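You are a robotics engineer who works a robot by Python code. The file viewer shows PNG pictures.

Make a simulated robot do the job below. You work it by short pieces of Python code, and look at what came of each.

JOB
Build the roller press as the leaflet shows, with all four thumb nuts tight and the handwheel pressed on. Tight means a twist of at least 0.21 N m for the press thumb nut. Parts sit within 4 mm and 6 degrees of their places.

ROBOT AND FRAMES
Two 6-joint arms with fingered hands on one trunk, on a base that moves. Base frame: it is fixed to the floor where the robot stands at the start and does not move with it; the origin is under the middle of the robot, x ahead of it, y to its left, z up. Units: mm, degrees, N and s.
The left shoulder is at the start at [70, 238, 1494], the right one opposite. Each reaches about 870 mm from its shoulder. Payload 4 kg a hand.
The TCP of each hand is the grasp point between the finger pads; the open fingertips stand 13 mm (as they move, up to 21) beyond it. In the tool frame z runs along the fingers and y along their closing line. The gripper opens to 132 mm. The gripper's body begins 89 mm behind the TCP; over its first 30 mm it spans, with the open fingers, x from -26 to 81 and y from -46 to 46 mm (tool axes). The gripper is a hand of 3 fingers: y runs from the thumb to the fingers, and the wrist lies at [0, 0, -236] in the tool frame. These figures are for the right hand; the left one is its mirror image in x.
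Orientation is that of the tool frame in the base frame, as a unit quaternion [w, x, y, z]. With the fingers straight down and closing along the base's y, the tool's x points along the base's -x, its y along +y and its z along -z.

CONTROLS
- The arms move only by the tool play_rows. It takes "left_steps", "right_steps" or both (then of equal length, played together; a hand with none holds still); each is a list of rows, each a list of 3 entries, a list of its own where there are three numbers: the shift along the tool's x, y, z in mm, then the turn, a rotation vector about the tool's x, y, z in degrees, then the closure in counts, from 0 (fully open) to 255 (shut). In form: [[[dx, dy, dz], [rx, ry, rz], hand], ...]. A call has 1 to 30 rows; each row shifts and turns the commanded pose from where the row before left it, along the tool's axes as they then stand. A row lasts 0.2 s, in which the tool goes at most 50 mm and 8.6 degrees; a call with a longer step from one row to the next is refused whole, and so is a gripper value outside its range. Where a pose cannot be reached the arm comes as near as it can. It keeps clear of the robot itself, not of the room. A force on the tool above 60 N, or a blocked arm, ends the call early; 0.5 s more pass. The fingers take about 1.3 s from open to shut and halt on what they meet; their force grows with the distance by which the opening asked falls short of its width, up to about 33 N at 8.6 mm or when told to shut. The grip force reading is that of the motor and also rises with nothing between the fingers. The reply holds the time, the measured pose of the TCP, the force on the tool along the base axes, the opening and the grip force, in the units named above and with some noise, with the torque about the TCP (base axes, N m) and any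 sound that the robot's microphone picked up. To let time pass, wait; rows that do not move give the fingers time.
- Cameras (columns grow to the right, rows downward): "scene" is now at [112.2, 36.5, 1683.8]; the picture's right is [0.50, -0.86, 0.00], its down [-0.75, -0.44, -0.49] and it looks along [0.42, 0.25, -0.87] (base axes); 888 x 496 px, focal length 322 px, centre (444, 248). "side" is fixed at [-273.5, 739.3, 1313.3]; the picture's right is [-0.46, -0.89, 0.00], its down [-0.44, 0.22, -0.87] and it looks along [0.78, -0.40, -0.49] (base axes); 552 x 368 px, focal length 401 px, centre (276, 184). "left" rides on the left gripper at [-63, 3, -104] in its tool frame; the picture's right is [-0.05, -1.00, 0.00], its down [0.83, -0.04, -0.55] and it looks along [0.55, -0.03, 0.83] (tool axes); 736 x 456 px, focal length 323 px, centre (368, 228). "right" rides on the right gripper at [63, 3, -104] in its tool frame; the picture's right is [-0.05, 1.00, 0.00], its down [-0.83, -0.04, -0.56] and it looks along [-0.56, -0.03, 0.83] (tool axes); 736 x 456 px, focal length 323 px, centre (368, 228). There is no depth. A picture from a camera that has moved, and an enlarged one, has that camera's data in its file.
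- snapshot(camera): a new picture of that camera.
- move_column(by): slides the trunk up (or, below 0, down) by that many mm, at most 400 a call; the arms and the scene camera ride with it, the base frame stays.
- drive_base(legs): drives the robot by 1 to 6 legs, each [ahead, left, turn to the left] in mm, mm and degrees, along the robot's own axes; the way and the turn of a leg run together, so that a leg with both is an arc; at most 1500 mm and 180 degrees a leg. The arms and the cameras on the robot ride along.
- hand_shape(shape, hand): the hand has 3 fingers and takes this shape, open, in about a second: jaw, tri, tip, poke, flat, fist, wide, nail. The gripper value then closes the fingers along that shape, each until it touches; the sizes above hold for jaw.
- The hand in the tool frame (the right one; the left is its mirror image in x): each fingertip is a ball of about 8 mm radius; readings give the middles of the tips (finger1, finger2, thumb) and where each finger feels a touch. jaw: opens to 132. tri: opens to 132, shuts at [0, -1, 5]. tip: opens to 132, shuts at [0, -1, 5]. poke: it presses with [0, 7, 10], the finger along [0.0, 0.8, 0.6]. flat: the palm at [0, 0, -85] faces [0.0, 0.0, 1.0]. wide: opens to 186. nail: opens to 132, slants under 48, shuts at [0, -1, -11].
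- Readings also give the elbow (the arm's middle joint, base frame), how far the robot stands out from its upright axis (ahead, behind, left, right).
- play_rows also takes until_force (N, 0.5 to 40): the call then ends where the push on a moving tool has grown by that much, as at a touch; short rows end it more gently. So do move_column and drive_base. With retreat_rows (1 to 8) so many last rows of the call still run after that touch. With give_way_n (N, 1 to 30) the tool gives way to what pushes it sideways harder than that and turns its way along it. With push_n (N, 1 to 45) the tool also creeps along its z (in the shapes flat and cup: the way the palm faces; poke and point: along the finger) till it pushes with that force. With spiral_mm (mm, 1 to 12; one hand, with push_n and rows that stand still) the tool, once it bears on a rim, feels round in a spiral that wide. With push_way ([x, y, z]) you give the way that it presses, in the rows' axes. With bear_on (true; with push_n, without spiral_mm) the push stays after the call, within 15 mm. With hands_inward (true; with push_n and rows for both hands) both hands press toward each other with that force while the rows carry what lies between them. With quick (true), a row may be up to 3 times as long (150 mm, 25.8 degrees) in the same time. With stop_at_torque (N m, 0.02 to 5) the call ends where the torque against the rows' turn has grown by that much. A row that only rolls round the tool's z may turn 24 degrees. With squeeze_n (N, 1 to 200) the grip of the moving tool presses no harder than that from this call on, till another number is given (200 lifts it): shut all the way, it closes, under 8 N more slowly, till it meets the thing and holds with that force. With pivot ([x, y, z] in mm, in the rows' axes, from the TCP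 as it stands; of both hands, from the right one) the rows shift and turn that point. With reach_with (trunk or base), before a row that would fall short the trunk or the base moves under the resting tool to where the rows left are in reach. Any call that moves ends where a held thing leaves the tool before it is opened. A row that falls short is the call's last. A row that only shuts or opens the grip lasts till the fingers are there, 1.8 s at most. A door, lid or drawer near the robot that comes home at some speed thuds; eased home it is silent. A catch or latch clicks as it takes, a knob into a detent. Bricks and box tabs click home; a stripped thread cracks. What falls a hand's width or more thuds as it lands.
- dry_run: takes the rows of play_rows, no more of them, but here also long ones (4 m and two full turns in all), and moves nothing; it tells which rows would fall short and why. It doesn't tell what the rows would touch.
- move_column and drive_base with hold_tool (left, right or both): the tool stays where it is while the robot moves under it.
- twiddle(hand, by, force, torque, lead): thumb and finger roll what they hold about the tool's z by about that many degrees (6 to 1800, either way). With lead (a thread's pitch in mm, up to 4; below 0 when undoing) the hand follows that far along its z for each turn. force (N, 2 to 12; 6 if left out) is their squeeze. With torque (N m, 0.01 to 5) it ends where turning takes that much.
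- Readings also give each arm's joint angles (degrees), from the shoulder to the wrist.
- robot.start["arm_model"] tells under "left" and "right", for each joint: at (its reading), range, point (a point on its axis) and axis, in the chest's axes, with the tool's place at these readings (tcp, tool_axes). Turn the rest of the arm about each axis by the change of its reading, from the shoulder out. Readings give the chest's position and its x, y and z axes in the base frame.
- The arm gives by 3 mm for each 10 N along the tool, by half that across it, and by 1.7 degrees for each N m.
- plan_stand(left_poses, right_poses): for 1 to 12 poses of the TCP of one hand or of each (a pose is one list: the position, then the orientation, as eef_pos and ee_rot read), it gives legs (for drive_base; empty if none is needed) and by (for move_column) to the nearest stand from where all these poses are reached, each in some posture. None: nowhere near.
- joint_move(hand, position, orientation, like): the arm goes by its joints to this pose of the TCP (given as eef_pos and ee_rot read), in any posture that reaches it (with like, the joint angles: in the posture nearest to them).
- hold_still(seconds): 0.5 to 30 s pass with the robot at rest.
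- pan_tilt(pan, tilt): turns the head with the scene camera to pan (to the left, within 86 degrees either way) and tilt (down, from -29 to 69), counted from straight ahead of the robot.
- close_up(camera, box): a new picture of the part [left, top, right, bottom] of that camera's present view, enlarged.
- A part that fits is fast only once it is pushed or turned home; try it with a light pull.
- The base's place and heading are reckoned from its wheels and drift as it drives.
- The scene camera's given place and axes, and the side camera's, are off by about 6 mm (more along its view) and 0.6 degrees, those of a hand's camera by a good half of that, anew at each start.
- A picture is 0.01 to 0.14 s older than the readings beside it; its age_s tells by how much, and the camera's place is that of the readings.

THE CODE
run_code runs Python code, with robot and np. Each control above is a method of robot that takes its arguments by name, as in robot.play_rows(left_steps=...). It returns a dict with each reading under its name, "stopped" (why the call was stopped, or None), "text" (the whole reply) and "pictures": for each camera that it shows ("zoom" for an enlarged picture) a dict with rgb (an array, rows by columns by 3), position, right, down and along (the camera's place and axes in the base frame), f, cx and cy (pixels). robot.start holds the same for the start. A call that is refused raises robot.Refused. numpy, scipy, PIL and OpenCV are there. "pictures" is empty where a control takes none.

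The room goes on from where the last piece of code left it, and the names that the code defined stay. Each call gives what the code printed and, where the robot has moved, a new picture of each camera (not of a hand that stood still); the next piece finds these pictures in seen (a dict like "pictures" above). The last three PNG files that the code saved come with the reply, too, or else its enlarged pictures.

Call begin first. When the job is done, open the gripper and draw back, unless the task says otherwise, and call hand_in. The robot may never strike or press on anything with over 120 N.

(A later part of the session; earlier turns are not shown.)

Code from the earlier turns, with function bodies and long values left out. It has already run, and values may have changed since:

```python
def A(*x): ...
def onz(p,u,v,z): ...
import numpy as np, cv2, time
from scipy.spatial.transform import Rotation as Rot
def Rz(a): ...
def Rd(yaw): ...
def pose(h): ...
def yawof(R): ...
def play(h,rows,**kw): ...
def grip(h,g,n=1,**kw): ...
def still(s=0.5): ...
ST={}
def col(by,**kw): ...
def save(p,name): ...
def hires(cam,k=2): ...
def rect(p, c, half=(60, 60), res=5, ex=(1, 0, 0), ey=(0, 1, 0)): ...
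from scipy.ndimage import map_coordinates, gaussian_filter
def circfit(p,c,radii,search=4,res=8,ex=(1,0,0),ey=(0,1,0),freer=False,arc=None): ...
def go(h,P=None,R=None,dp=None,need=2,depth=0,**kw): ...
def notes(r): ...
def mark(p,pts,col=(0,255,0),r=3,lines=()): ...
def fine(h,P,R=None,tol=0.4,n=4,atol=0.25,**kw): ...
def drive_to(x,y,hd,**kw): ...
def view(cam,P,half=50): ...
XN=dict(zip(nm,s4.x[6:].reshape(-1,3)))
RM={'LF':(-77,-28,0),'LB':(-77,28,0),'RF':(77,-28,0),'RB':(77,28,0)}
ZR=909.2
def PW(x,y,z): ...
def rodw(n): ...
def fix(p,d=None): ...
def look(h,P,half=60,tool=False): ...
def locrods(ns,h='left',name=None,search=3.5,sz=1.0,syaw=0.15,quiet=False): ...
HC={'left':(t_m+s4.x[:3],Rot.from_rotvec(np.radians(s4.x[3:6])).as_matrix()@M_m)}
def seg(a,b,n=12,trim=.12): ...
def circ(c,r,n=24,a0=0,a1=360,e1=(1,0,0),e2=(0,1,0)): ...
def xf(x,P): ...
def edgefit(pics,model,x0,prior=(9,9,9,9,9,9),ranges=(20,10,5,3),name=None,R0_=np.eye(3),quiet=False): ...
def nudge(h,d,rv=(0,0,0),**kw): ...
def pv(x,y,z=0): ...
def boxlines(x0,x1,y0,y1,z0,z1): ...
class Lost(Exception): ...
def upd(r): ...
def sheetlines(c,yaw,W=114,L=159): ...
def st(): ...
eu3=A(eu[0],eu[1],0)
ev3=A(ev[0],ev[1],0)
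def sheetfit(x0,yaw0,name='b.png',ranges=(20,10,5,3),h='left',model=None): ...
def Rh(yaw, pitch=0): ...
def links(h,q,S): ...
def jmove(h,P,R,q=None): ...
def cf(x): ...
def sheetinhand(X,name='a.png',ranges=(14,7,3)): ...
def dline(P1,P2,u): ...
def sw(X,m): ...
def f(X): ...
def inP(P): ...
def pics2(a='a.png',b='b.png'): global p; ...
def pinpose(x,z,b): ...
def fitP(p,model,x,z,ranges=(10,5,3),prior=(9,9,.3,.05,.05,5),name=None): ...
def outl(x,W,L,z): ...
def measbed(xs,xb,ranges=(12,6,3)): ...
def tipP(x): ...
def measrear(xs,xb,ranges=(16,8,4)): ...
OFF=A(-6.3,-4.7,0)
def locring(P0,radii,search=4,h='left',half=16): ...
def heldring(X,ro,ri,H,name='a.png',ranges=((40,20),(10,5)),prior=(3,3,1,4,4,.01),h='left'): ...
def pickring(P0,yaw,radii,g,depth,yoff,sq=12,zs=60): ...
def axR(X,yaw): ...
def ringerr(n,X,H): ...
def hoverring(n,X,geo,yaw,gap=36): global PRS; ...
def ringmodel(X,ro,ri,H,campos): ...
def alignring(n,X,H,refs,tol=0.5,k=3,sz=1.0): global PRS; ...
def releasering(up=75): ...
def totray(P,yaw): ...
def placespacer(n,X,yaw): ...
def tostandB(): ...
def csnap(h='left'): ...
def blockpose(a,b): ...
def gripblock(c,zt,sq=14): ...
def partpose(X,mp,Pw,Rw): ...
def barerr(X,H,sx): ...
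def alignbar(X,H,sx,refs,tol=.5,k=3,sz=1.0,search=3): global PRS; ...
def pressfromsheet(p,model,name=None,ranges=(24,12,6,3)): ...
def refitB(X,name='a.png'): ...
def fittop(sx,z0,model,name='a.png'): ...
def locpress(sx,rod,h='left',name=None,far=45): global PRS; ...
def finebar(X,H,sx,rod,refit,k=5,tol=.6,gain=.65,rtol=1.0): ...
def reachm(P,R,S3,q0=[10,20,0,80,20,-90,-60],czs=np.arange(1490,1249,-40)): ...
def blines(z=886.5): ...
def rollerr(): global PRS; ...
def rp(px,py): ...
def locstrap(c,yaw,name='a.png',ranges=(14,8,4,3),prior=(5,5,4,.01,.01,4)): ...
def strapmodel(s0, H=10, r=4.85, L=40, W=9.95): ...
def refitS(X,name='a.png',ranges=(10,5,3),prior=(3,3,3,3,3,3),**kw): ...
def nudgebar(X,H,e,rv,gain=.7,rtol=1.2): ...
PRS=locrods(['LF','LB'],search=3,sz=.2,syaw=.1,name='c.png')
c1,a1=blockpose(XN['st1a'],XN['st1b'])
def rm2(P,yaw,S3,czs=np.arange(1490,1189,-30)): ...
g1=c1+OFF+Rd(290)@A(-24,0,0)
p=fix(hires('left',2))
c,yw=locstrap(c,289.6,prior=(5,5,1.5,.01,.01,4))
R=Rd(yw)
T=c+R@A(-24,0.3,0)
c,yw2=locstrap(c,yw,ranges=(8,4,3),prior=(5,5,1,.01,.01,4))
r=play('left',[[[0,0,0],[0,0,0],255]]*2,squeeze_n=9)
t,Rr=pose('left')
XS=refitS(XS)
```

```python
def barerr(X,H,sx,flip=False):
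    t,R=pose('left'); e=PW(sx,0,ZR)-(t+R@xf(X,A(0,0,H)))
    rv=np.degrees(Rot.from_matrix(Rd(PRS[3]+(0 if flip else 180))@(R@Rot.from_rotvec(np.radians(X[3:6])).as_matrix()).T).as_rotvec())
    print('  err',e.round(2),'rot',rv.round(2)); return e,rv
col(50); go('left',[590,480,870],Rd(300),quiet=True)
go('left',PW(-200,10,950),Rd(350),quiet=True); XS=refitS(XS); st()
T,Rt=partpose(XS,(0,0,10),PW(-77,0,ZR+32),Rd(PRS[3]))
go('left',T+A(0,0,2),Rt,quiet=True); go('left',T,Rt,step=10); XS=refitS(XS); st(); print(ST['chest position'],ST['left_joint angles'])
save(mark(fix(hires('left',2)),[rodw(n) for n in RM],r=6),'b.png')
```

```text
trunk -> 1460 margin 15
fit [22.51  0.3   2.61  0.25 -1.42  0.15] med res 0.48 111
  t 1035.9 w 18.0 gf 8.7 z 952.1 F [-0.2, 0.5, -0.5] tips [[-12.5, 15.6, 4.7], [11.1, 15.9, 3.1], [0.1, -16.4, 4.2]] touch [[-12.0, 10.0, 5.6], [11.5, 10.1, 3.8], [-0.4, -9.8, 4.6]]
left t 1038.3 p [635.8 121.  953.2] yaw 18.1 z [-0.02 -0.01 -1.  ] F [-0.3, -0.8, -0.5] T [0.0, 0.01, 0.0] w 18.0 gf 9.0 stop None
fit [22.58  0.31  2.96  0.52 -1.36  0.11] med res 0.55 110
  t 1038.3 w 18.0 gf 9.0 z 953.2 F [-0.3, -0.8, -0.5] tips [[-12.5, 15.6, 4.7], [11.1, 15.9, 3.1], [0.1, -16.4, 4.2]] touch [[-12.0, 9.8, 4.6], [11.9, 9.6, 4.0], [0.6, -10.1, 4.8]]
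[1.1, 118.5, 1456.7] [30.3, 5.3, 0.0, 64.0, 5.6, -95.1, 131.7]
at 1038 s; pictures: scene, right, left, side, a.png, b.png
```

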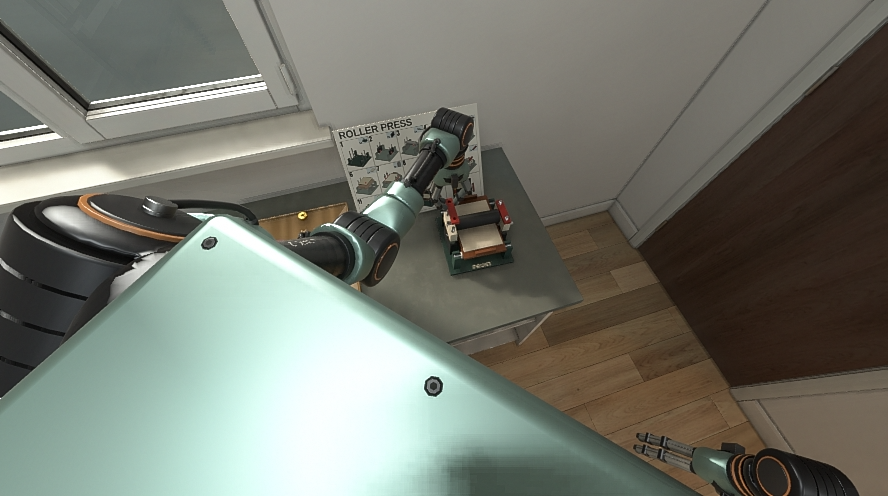

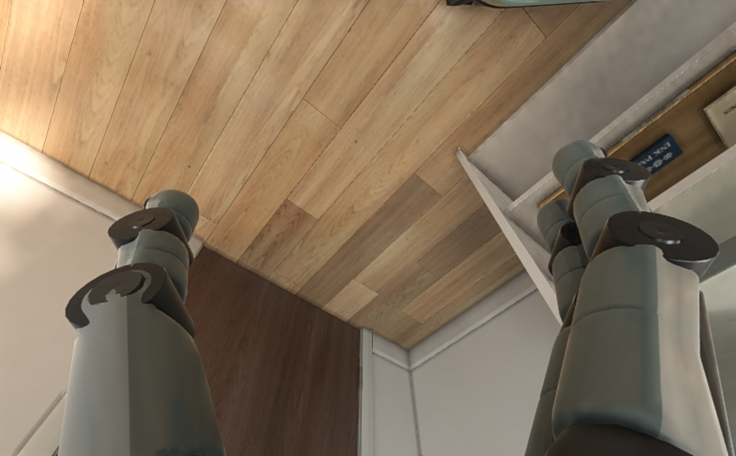

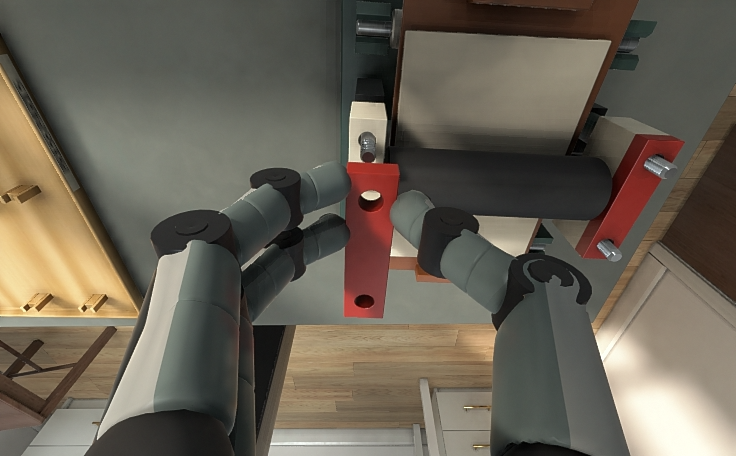

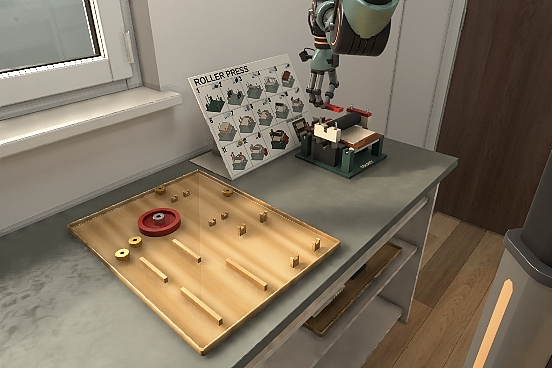

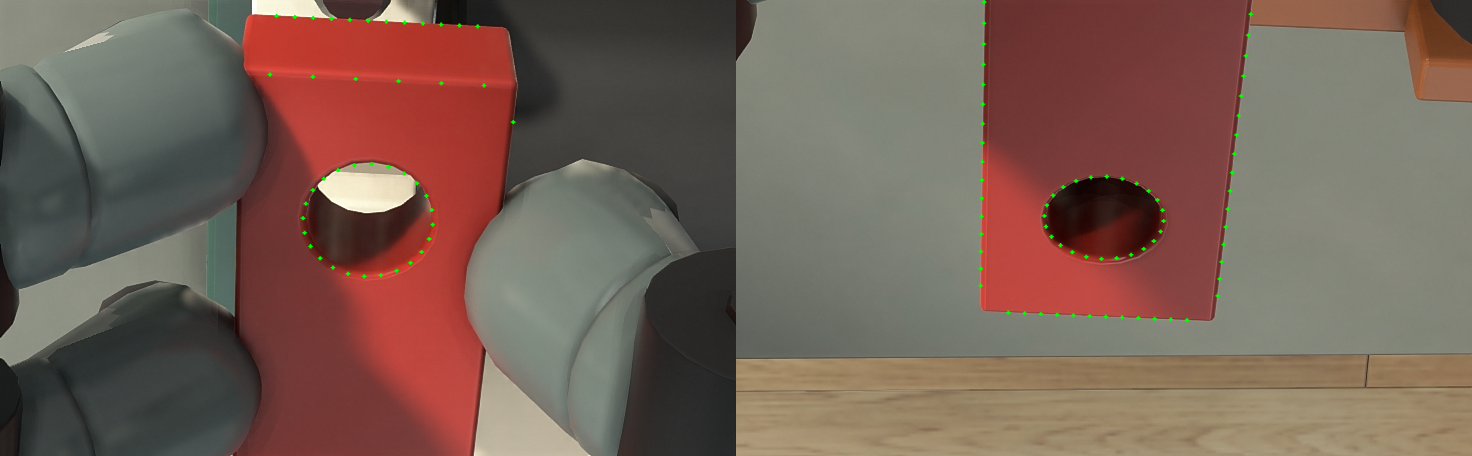

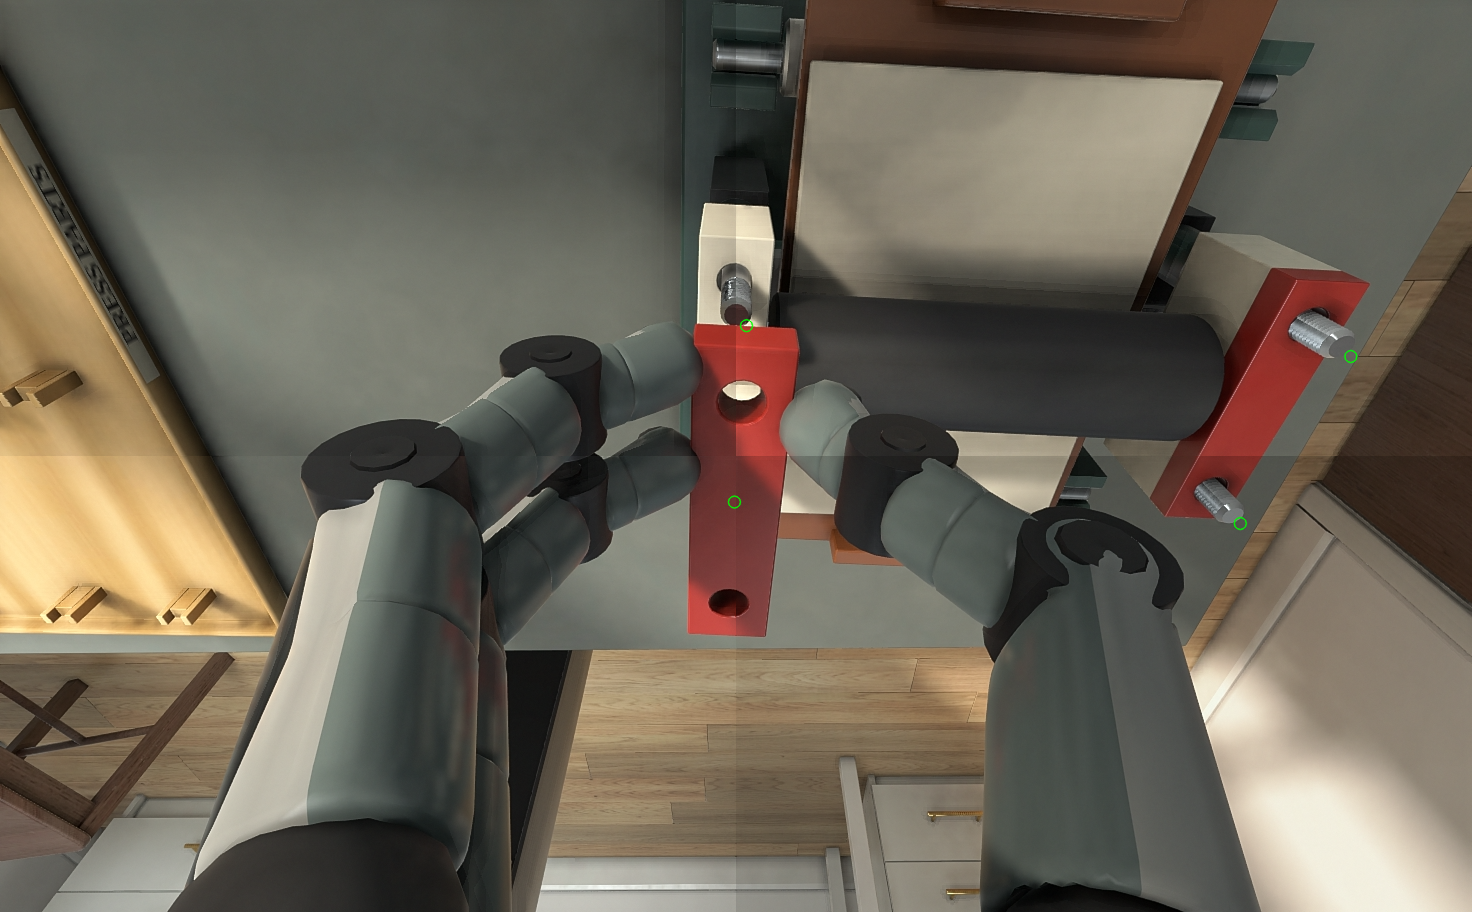

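```python
p=fix(hires('left',2)); d=onz(p,736,314,rodw('LB')[2])-rodw('LB'); print(d); PRS[:2]+=d[:2]
PRS=locrods(['LB','RB','RF'],search=2.5,syaw=.4,name='c.png'); e,rv=barerr(XS,10,-77,True)
for i in range(3):
    if np.hypot(e[0],e[1])<.6 and np.abs(rv).max()<1.2: break
    nudgebar(XS,10,e,rv)
    PRS=locrods(['LB','RB','RF'] if -e[2]>30 else ['RB','RF'],search=2.5,name='c.png'); XS=refitS(XS); e,rv=barerr(XS,10,-77,True)
r=col(e[2]+4.5,until_force=3); st()
PRS=locrods(['RB','RF'],search=3,sz=.2,syaw=.1); XS=refitS(XS); e,rv=barerr(XS,10,-77,True)
z=look('left',rodw('LB'),20); save(mark(z,[rodw('LB')],lines=[circ(rodw('LB'),3)[:,:3]]+boxlines(-67,-87,-40,40,855,886.5)),'b.png')
```

```text
[1.94 3.51 0.  ]
press [637.64  42.26 908.34  17.68] shift [-0.76 -0.32 -1.09 -0.03] res [-0.2  0.1  0.3  0.5 -0.2 -0.6 -1.1 -0.1]
  err [  0.06   1.46 -32.46] rot [ 0.63  0.15 -0.27]
press [637.41  42.33 908.32  17.66] shift [-0.23  0.07 -0.02 -0.02] res [-0.1 -0.   0.   0.4  0.1 -0.5 -0.  -0.1]
fit [22.65  0.33  3.09  0.54 -1.23  0.06] med res 0.56 111
  err [ -0.16   1.78 -32.49] rot [ 0.56  0.13 -0.23]
press [636.12  42.07 907.65  17.72] shift [-1.29 -0.26 -0.67  0.05] res [-0.1 -0.3 -0.4  0.3  0.6 -0.  -0.7  0.4]
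fit [22.67  0.34  3.14  0.75 -1.18  0.07] med res 0.50 111
  err [ -0.84   1.16 -32.58] rot [ 0.87  0.27 -0.17]
press [635.7   42.64 908.31  17.66] shift [-0.42  0.56  0.66 -0.05] res [ 0.   0.1  0.   0.1 -0.  -0.2  0.7 -0.4]
fit [22.73  0.33  3.25  0.8  -1.09  0.08] med res 0.51 111
  err [  0.68   0.18 -32.41] rot [ 0.94  0.2  -0.21]
  t 1042.0 w 18.0 gf 9.3 z 926.3 F [0.7, -0.3, -0.5] tips [[-12.5, 15.6, 4.7], [11.1, 15.9, 3.1], [0.1, -16.4, 4.2]] touch [[-11.7, 9.5, 4.7], [11.9, 9.0, 3.6], [0.3, -10.1, 4.1]]
press [636.84  41.61 908.62  17.6 ] shift [ 1.14 -1.03  0.31 -0.06] res [-0.5  1.   0.7 -1.6  1.6 -0.6]
fit [22.73  0.28  3.27  0.86 -1.08  0.17] med res 0.48 111
  err [ 0.39 -1.16 -4.87] rot [ 1.    0.21 -0.18]
at 1042 s; pictures: scene, right, left, side, c.png, a.png, b.png
```

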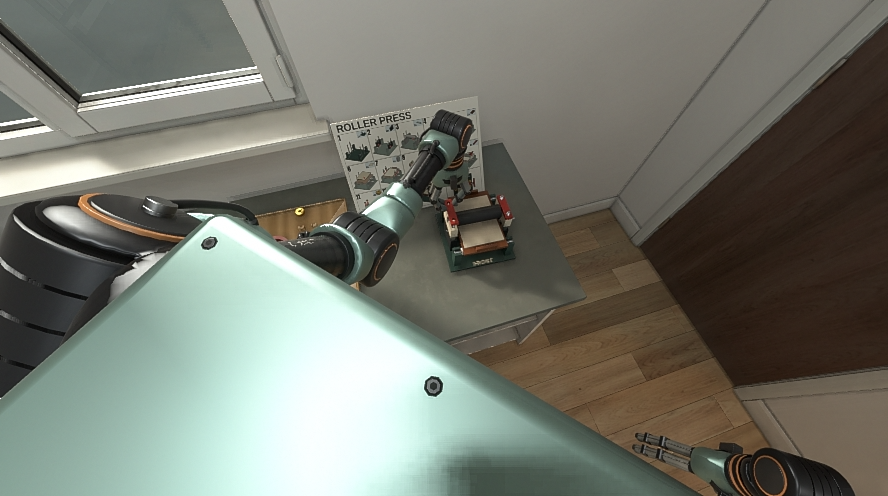

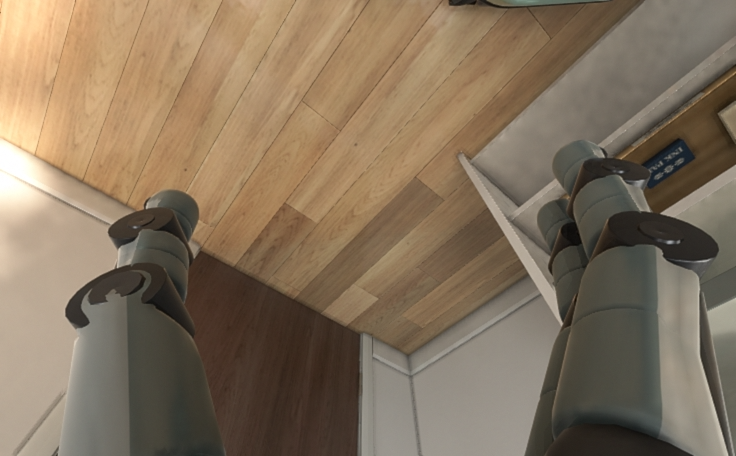

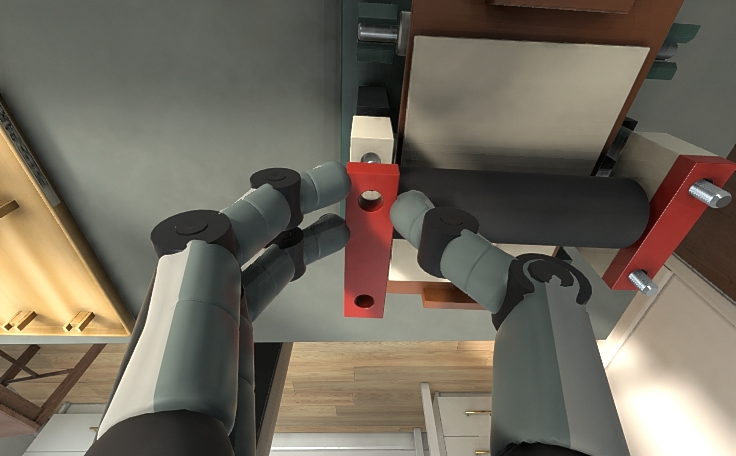

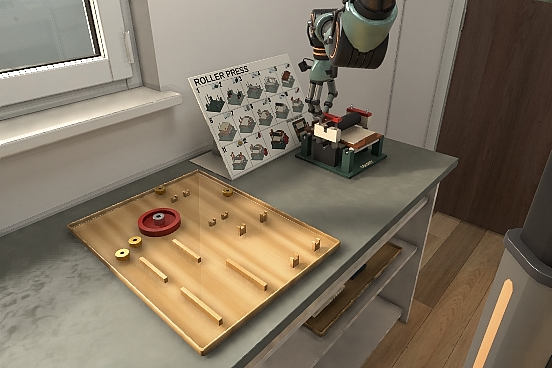

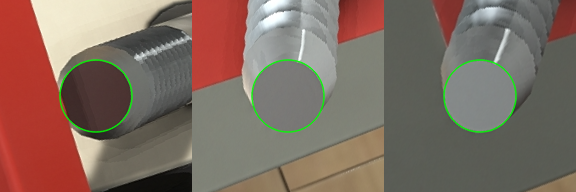

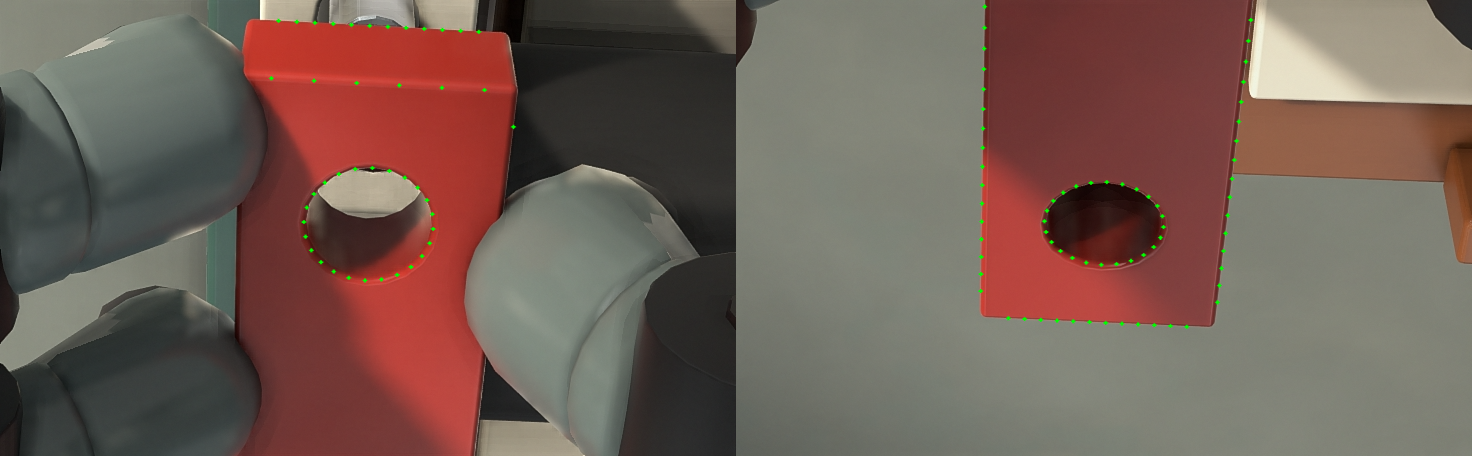

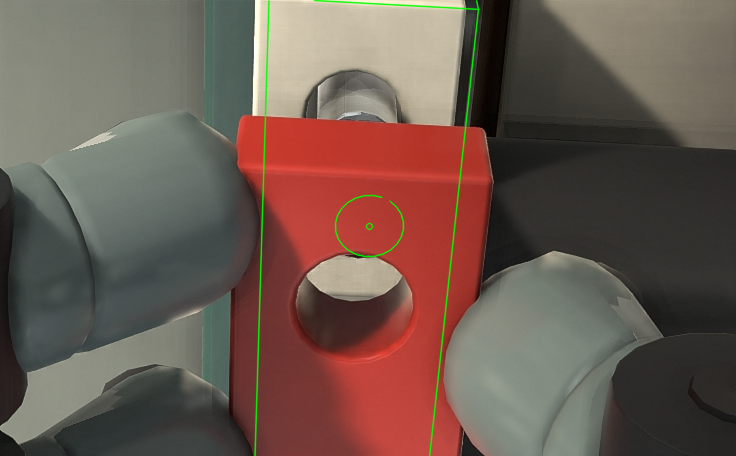

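```python
r=col(-15,until_force=2); st(); XS=refitS(XS); e,rv=barerr(XS,10,-77,True)
if not r['stopped']:
    r=col(-15,until_force=2); st(); XS=refitS(XS); e,rv=barerr(XS,10,-77,True)
save(view('side',PW(-77,0,895),50),'b.png')
```

```text
t 1043.5 w 18.0 gf 8.6 z 911.2 F [0.1, -0.4, -0.6] tips [[-12.5, 15.6, 4.7], [11.1, 15.9, 3.1], [0.1, -16.4, 4.2]] touch [[-13.1, 9.7, 5.1], [12.8, 9.8, 4.8], [0.7, -9.5, 4.2]]
fit [22.84  0.27  3.63  0.93 -0.98  0.21] med res 0.48 111
  err [ 1.51 -0.49 10.59] rot [ 1.1   0.14 -0.15]
  >> stopped: the force on the tool changed by as much as was asked; the commanded pose is now the measured one
  t 1045.1 w 18.5 gf 9.2 z 900.1 F [-0.3, -0.7, -0.3] tips [[-12.5, 15.6, 4.7], [11.1, 15.9, 3.1], [0.1, -16.4, 4.2]] touch [[-12.2, 9.3, 4.8], [11.6, 9.4, 4.3], [-0.6, -9.9, 4.0]]
fit [22.9   0.24  3.56  0.31 -1.07  0.31] med res 0.43 104
  err [-0.19 -0.68 21.57] rot [ 0.39 -0.1  -0.04]
at 1045 s; pictures: scene, right, left, side, a.png, b.png
```

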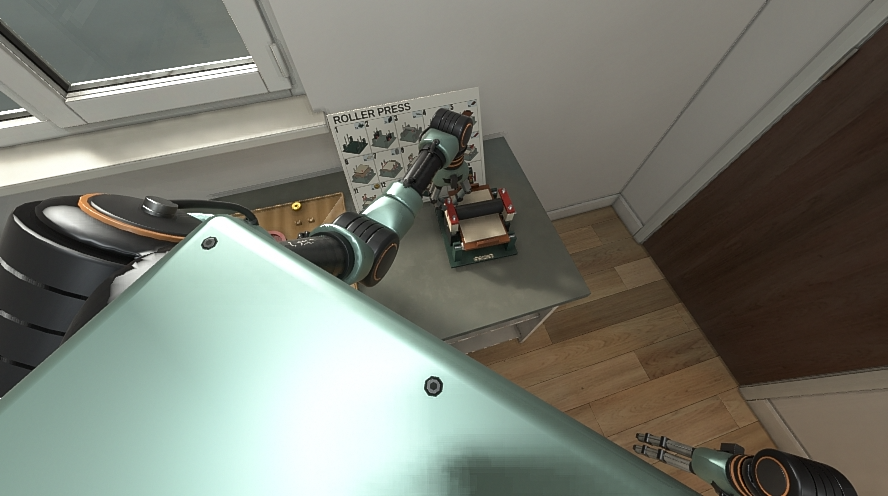

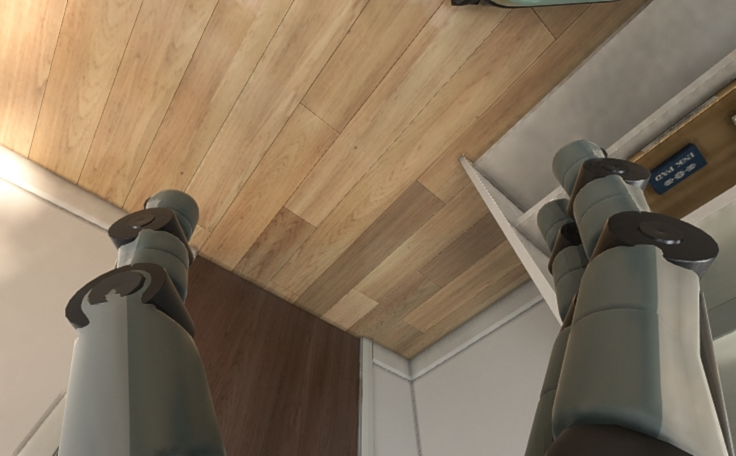

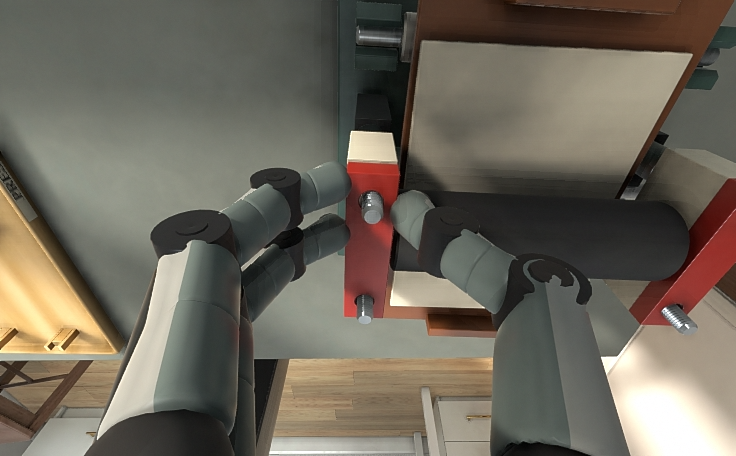

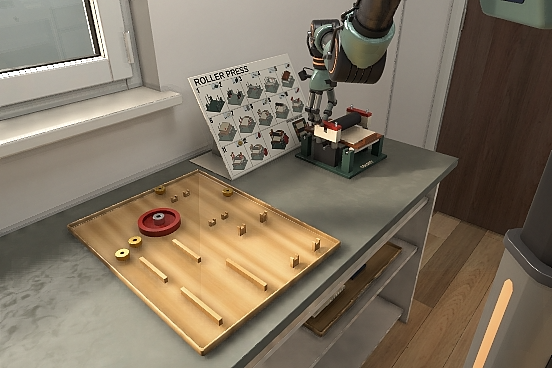

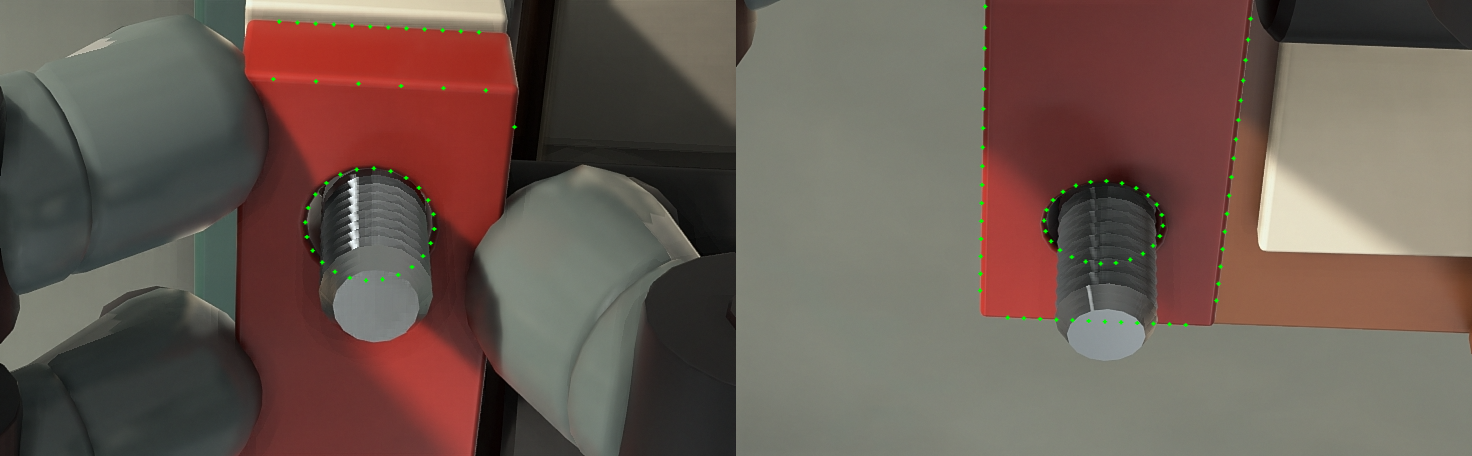

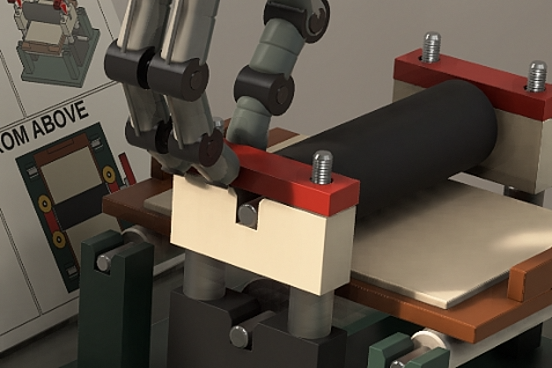

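```python
grip('left',200); col(45,until_force=5); go('left',dp=[0,0,15],step=15,quiet=True)
PRS=locrods(['LB','LF','RB','RF'],search=3,name='c.png')
z=look('left',rodw('LB')-A(0,0,8),12); R_=Rd(PRS[3]); save(rect(z,rodw('LB')-A(0,0,8)+pv(0,4,0),(8,10),30,ex=pv(-1,0,0),ey=A(0,0,1)),'a.png')
go('left',PW(-200,10,955),Rd(300),quiet=True); go('left',[590,450,880],Rd(220),quiet=True)
N3=XN['nut3']+OFF+A(.5,1,0)
go('left',[N3[0],N3[1],835],Rd(185.3),g=188); print(ST['chest position'],ST['left_joint angles'])
N3,im=locring(N3,[4.3,13.4],4); print(N3)
p=look('left',N3,40); save(np.hstack([rect(p,N3,(30,30),10,ex=-ev3,ey=eu3),cv2.resize(im,(600,600))]),'b.png')
```

```text
left t 1046.4 p [635.7 122.6 900.5] yaw 17.9 z [-0.02 -0.01 -1.  ] F [-0.9, -0.2, 0.1] T [0.0, -0.03, -0.04] w 28.1 gf 0.1 stop None
press [636.21  44.1  908.75  17.76] shift [-0.63  2.49  0.12  0.16] res [-0.2  0.1  0.1 -0.5 -0.   0.3  0.2  0.1  0.1  1.1]
  trunk -> 1310 margin 7.5
left t 1061.0 p [673.  598.8 833.9] yaw -174.5 z [-0. -0. -1.] F [-0.1, -0.5, 0.2] T [-0.01, -0.01, 0.0] w 34.5 gf 0.0 stop None
[0.8, 121.1, 1310.2] [33.2, 52.0, 0.0, 26.1, 42.6, -77.2, -105.3]
[671.78 597.   781.81]
at 1061 s; pictures: scene, right, left, side, c.png, a.png, b.png
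```

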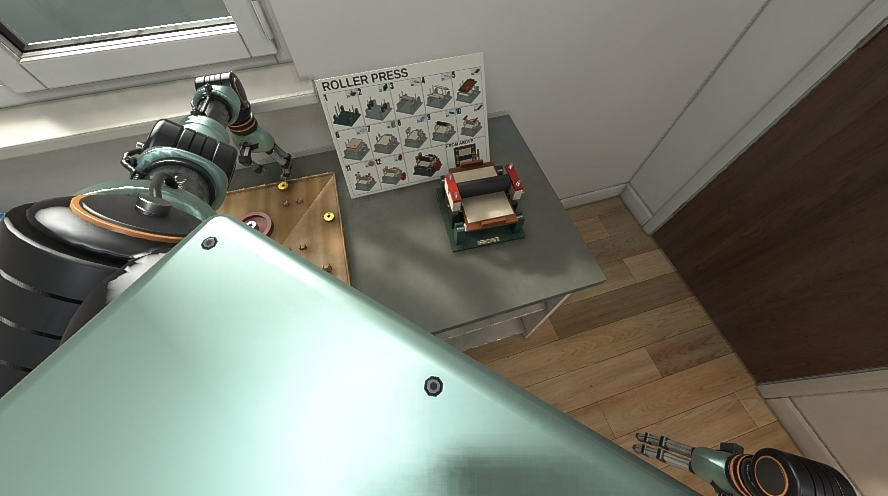

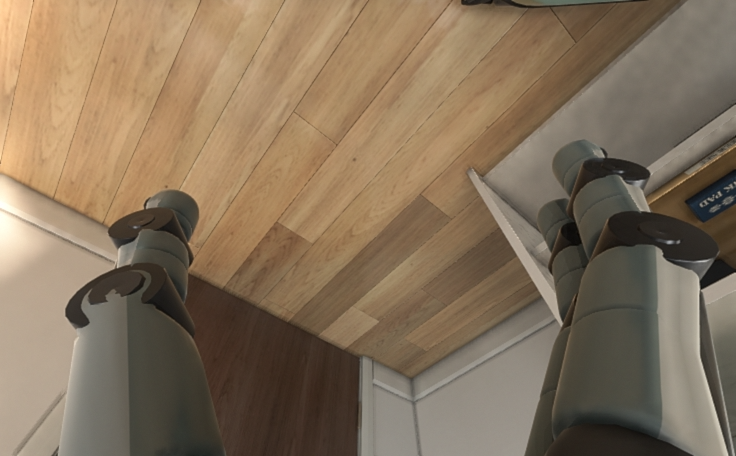

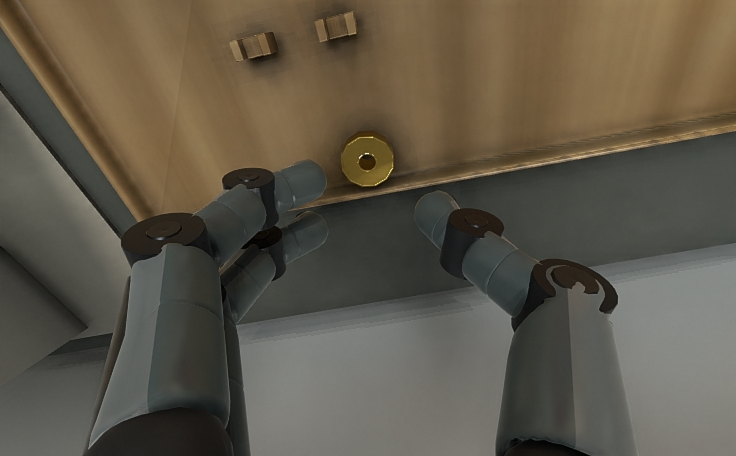

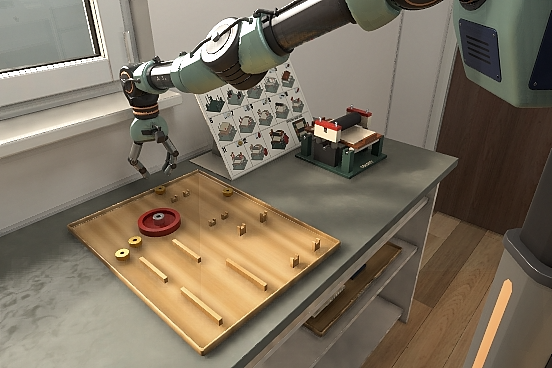

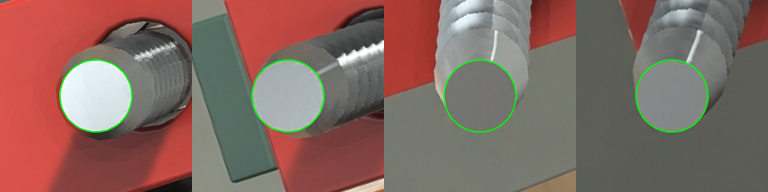

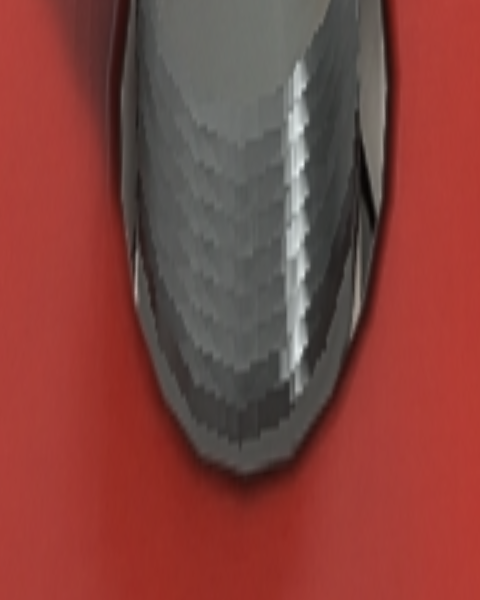

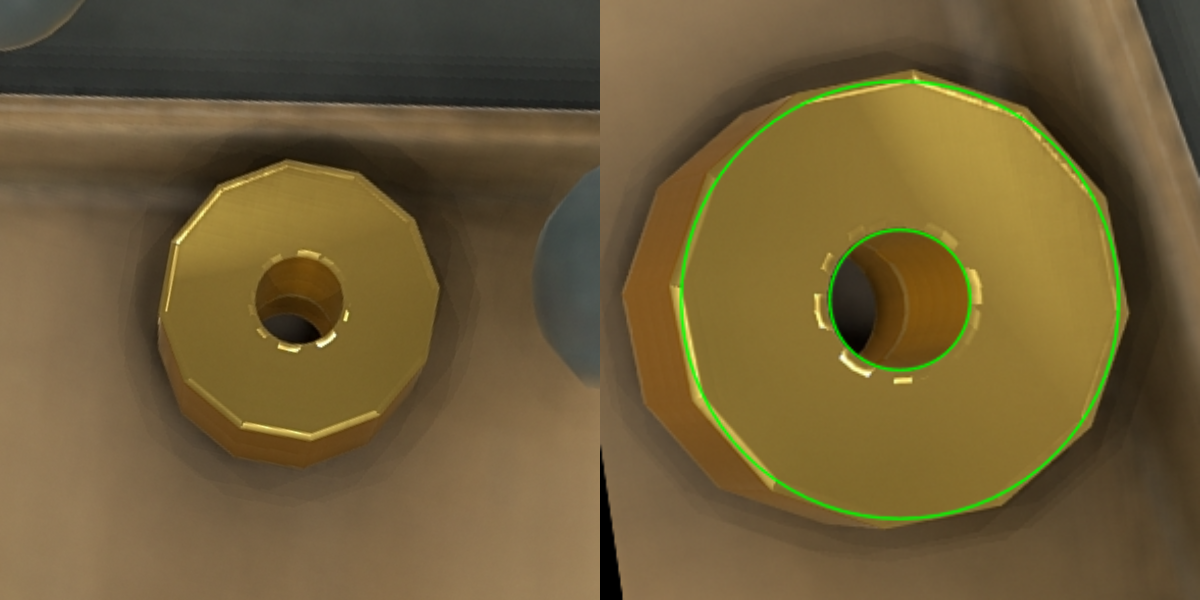

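```python
def picknut(P,yaw,depth=4.0,yoff=1.8,sq=12):
    grip('left',195); col(P[2]+22-pose('left')[0][2],until_force=4)
    for i in range(3):
        P,im2=locring(P,[4.3,13.4],2.5); t,Rr=pose('left'); e=P-(t+Rr@A(0,yoff,0)); e[2]=0; print('err',e)
        if np.linalg.norm(e)<1.0 or i==2: break
        nudge('left',e*.8)
    t,Rr=pose('left'); r=col(P[2]+4.5-depth-t[2],until_force=3); st()
    if r['stopped'] and pose('left')[0][2]>P[2]+3: print('stopped on the way down'); return None
    r=play('left',[[[0,0,0],[0,0,0],255]]*2,squeeze_n=sq); notes(r); still(.5); st()
    t,Rr=pose('left'); return np.r_[Rr.T@(P-t),0,0,0]
XNu=picknut(N3,185.3); print(XNu)
save(look('left',A(0,0,3),25,tool=True),'a.png')
```

```text
left t 1061.7 p [674.  599.3 831.2] yaw -174.5 z [-0.  0. -1.] F [0.3, 0.5, 0.1] T [-0.01, 0.01, 0.01] w 31.0 gf 0.1 stop None
err [-2.36 -0.75  0.  ]
err [-0.46 -1.    0.  ]
err [0.06 0.73 0.  ]
  t 1067.6 w 30.6 gf 0.0 z 782.8 F [0.4, -0.4, -1.1] tips [[-11.8, 22.8, 6.1], [11.7, 23.3, 5.1], [-0.1, -23.4, 3.6]] touch None
  t 1069.4 w 19.1 gf 10.5 z 782.5 F [0.0, -0.1, -0.7] tips [[-12.2, 15.3, 5.4], [11.7, 16.9, 5.1], [-0.1, -18.4, 4.1]] touch [[-8.0, 9.1, 5.5], [8.6, 12.0, 4.7], [0.8, -13.1, 4.1]]
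[-0.26  0.94  0.69  0.    0.    0.  ]
at 1069 s; pictures: scene, right, left, side, a.png
```

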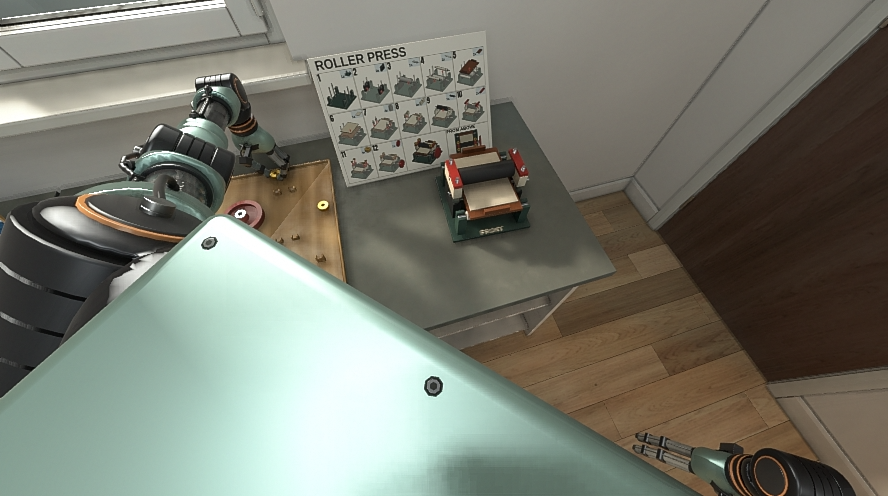

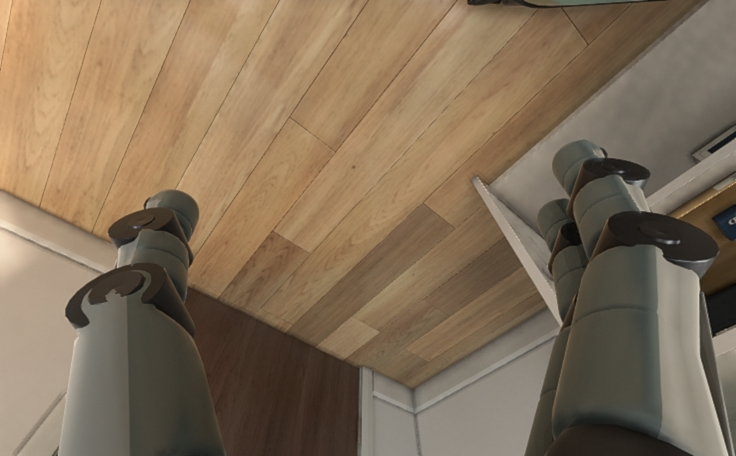

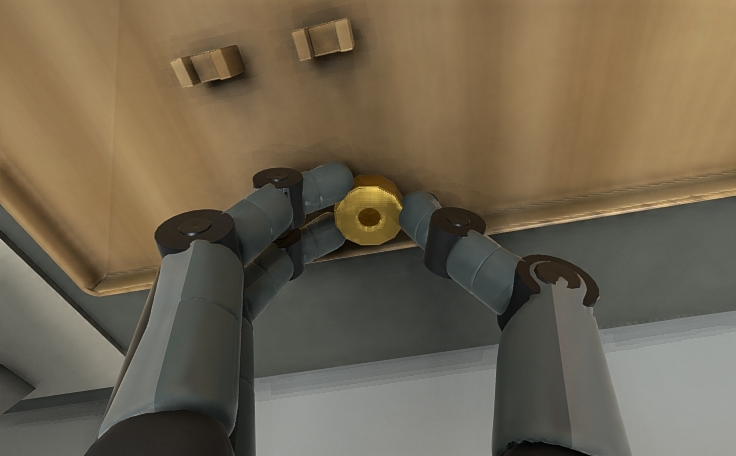

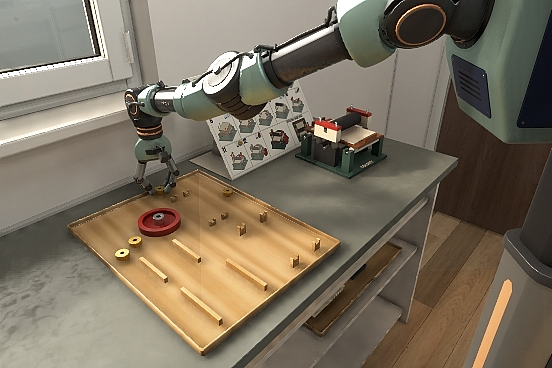

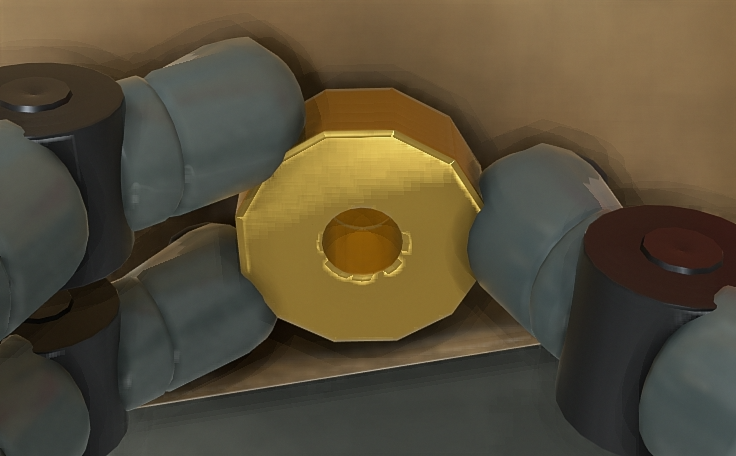

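```python
def nutmodel(X,HH=10.0,Rv=14.0,h='left'):
    R=Rot.from_rotvec(np.radians(X[3:6])).as_matrix(); o=R.T@(HC[h][0]-np.array(X[:3])); ac=np.degrees(np.arctan2(o[1],o[0]))
    m=[circ((0,0,.4),4.35,24),circ((0,0,HH),4.3,8,ac+180-35,ac+180+35)]
    for k in range(12):
        a0,a1=np.radians([30*k,30*k+30]); u0=A(np.cos(a0),np.sin(a0),0); u1=A(np.cos(a1),np.sin(a1),0)
        mid=R@(u0+u1); am=np.degrees(np.arctan2(mid[1],mid[0]))%360   # tool angle
        rel=abs((30*k+15-ac+180)%360-180)
        if rel<100: m.append(seg(u0*(Rv-.25)+A(0,0,.15),u1*(Rv-.25)+A(0,0,.15),4,.2))
        elif not(45<am<75 or 250<am<290): m.append(seg(u0*(Rv-.1)+A(0,0,.3),u1*(Rv-.1)+A(0,0,.3),4,.2))
        if rel<62 and not(100<am<150): m.append(seg(u0*(Rv-.1)+A(0,0,HH-.3),u1*(Rv-.1)+A(0,0,HH-.3),5,.2))
    return m
def nutphase(z,X):
    # phase of the 12 corners from the outline of the top face
    R=Rot.from_rotvec(np.radians([X[3],X[4],0])).as_matrix(); res=12
    im=np.sqrt(rect(z,X[:3],(17,17),res,R[:,0],R[:,1]).astype(float)+8); g=sum(np.hypot(gaussian_filter(im[...,k],1.2,order=(0,1)),gaussian_filter(im[...,k],1.2,order=(1,0))) for k in range(3)); n0=g.shape[0]/2-.5
    th=np.radians(np.r_[np.arange(-40,40,1.),np.arange(140,230,1.)]); best=[]
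    for ph in np.arange(-15,15,1.):
        r=13.85*np.cos(np.radians(15))/np.cos((th-np.radians(ph))%np.radians(30)-np.radians(15))
        for dx in np.arange(-1,1.1,.25):
            for dy in(-.5,0,.5): best.append((np.mean(np.sqrt(map_coordinates(g,[n0-(dy+r*np.sin(th))*res,n0+(dx+r*np.cos(th))*res],order=1))),ph,dx,dy))
    return max(best)[1]
def heldnut(X,name='a.png',prior=(2,2,1.0,4,4,6),wide=False,quiet=False,h='left'):
    X=np.array(X,float); z=look(h,xf(X,A(0,0,3)),18,tool=True)
    P,rr,s_=circfit(z,X[:3],[4.35,13.55],search=3 if wide else 1.6); X[:2]=P[:2]
    X[5]=nutphase(z,X)
    for rg in((10,6),(4,3)): X=edgefit([z],nutmodel(X,h=h),X,prior=prior,ranges=rg,name=name,quiet=quiet or rg[0]!=4)
    return X
XNu=heldnut(XNu,prior=(2,2,.3,.3,.3,6),name='b.png')
col(25); st(); XNu=heldnut(XNu); XNu=heldnut(XNu)
```

```text
fit [-0.93  0.67 -1.74  0.04 -1.18 10.78] med res 0.42 86
  t 1070.4 w 19.2 gf 12.1 z 807.9 F [-0.6, -0.4, -0.5] tips [[-12.2, 15.3, 5.4], [11.7, 16.9, 5.1], [-0.1, -18.4, 4.1]] touch [[-8.5, 9.7, 5.1], [9.3, 12.2, 5.2], [0.3, -12.9, 4.3]]
fit [-0.61  0.88 -1.68  1.   -2.82 10.87] med res 0.97 87
fit [-0.62  0.89 -1.69  1.09 -2.76 10.71] med res 1.01 86
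at 1070 s; pictures: scene, right, left, side, b.png, a.png
```

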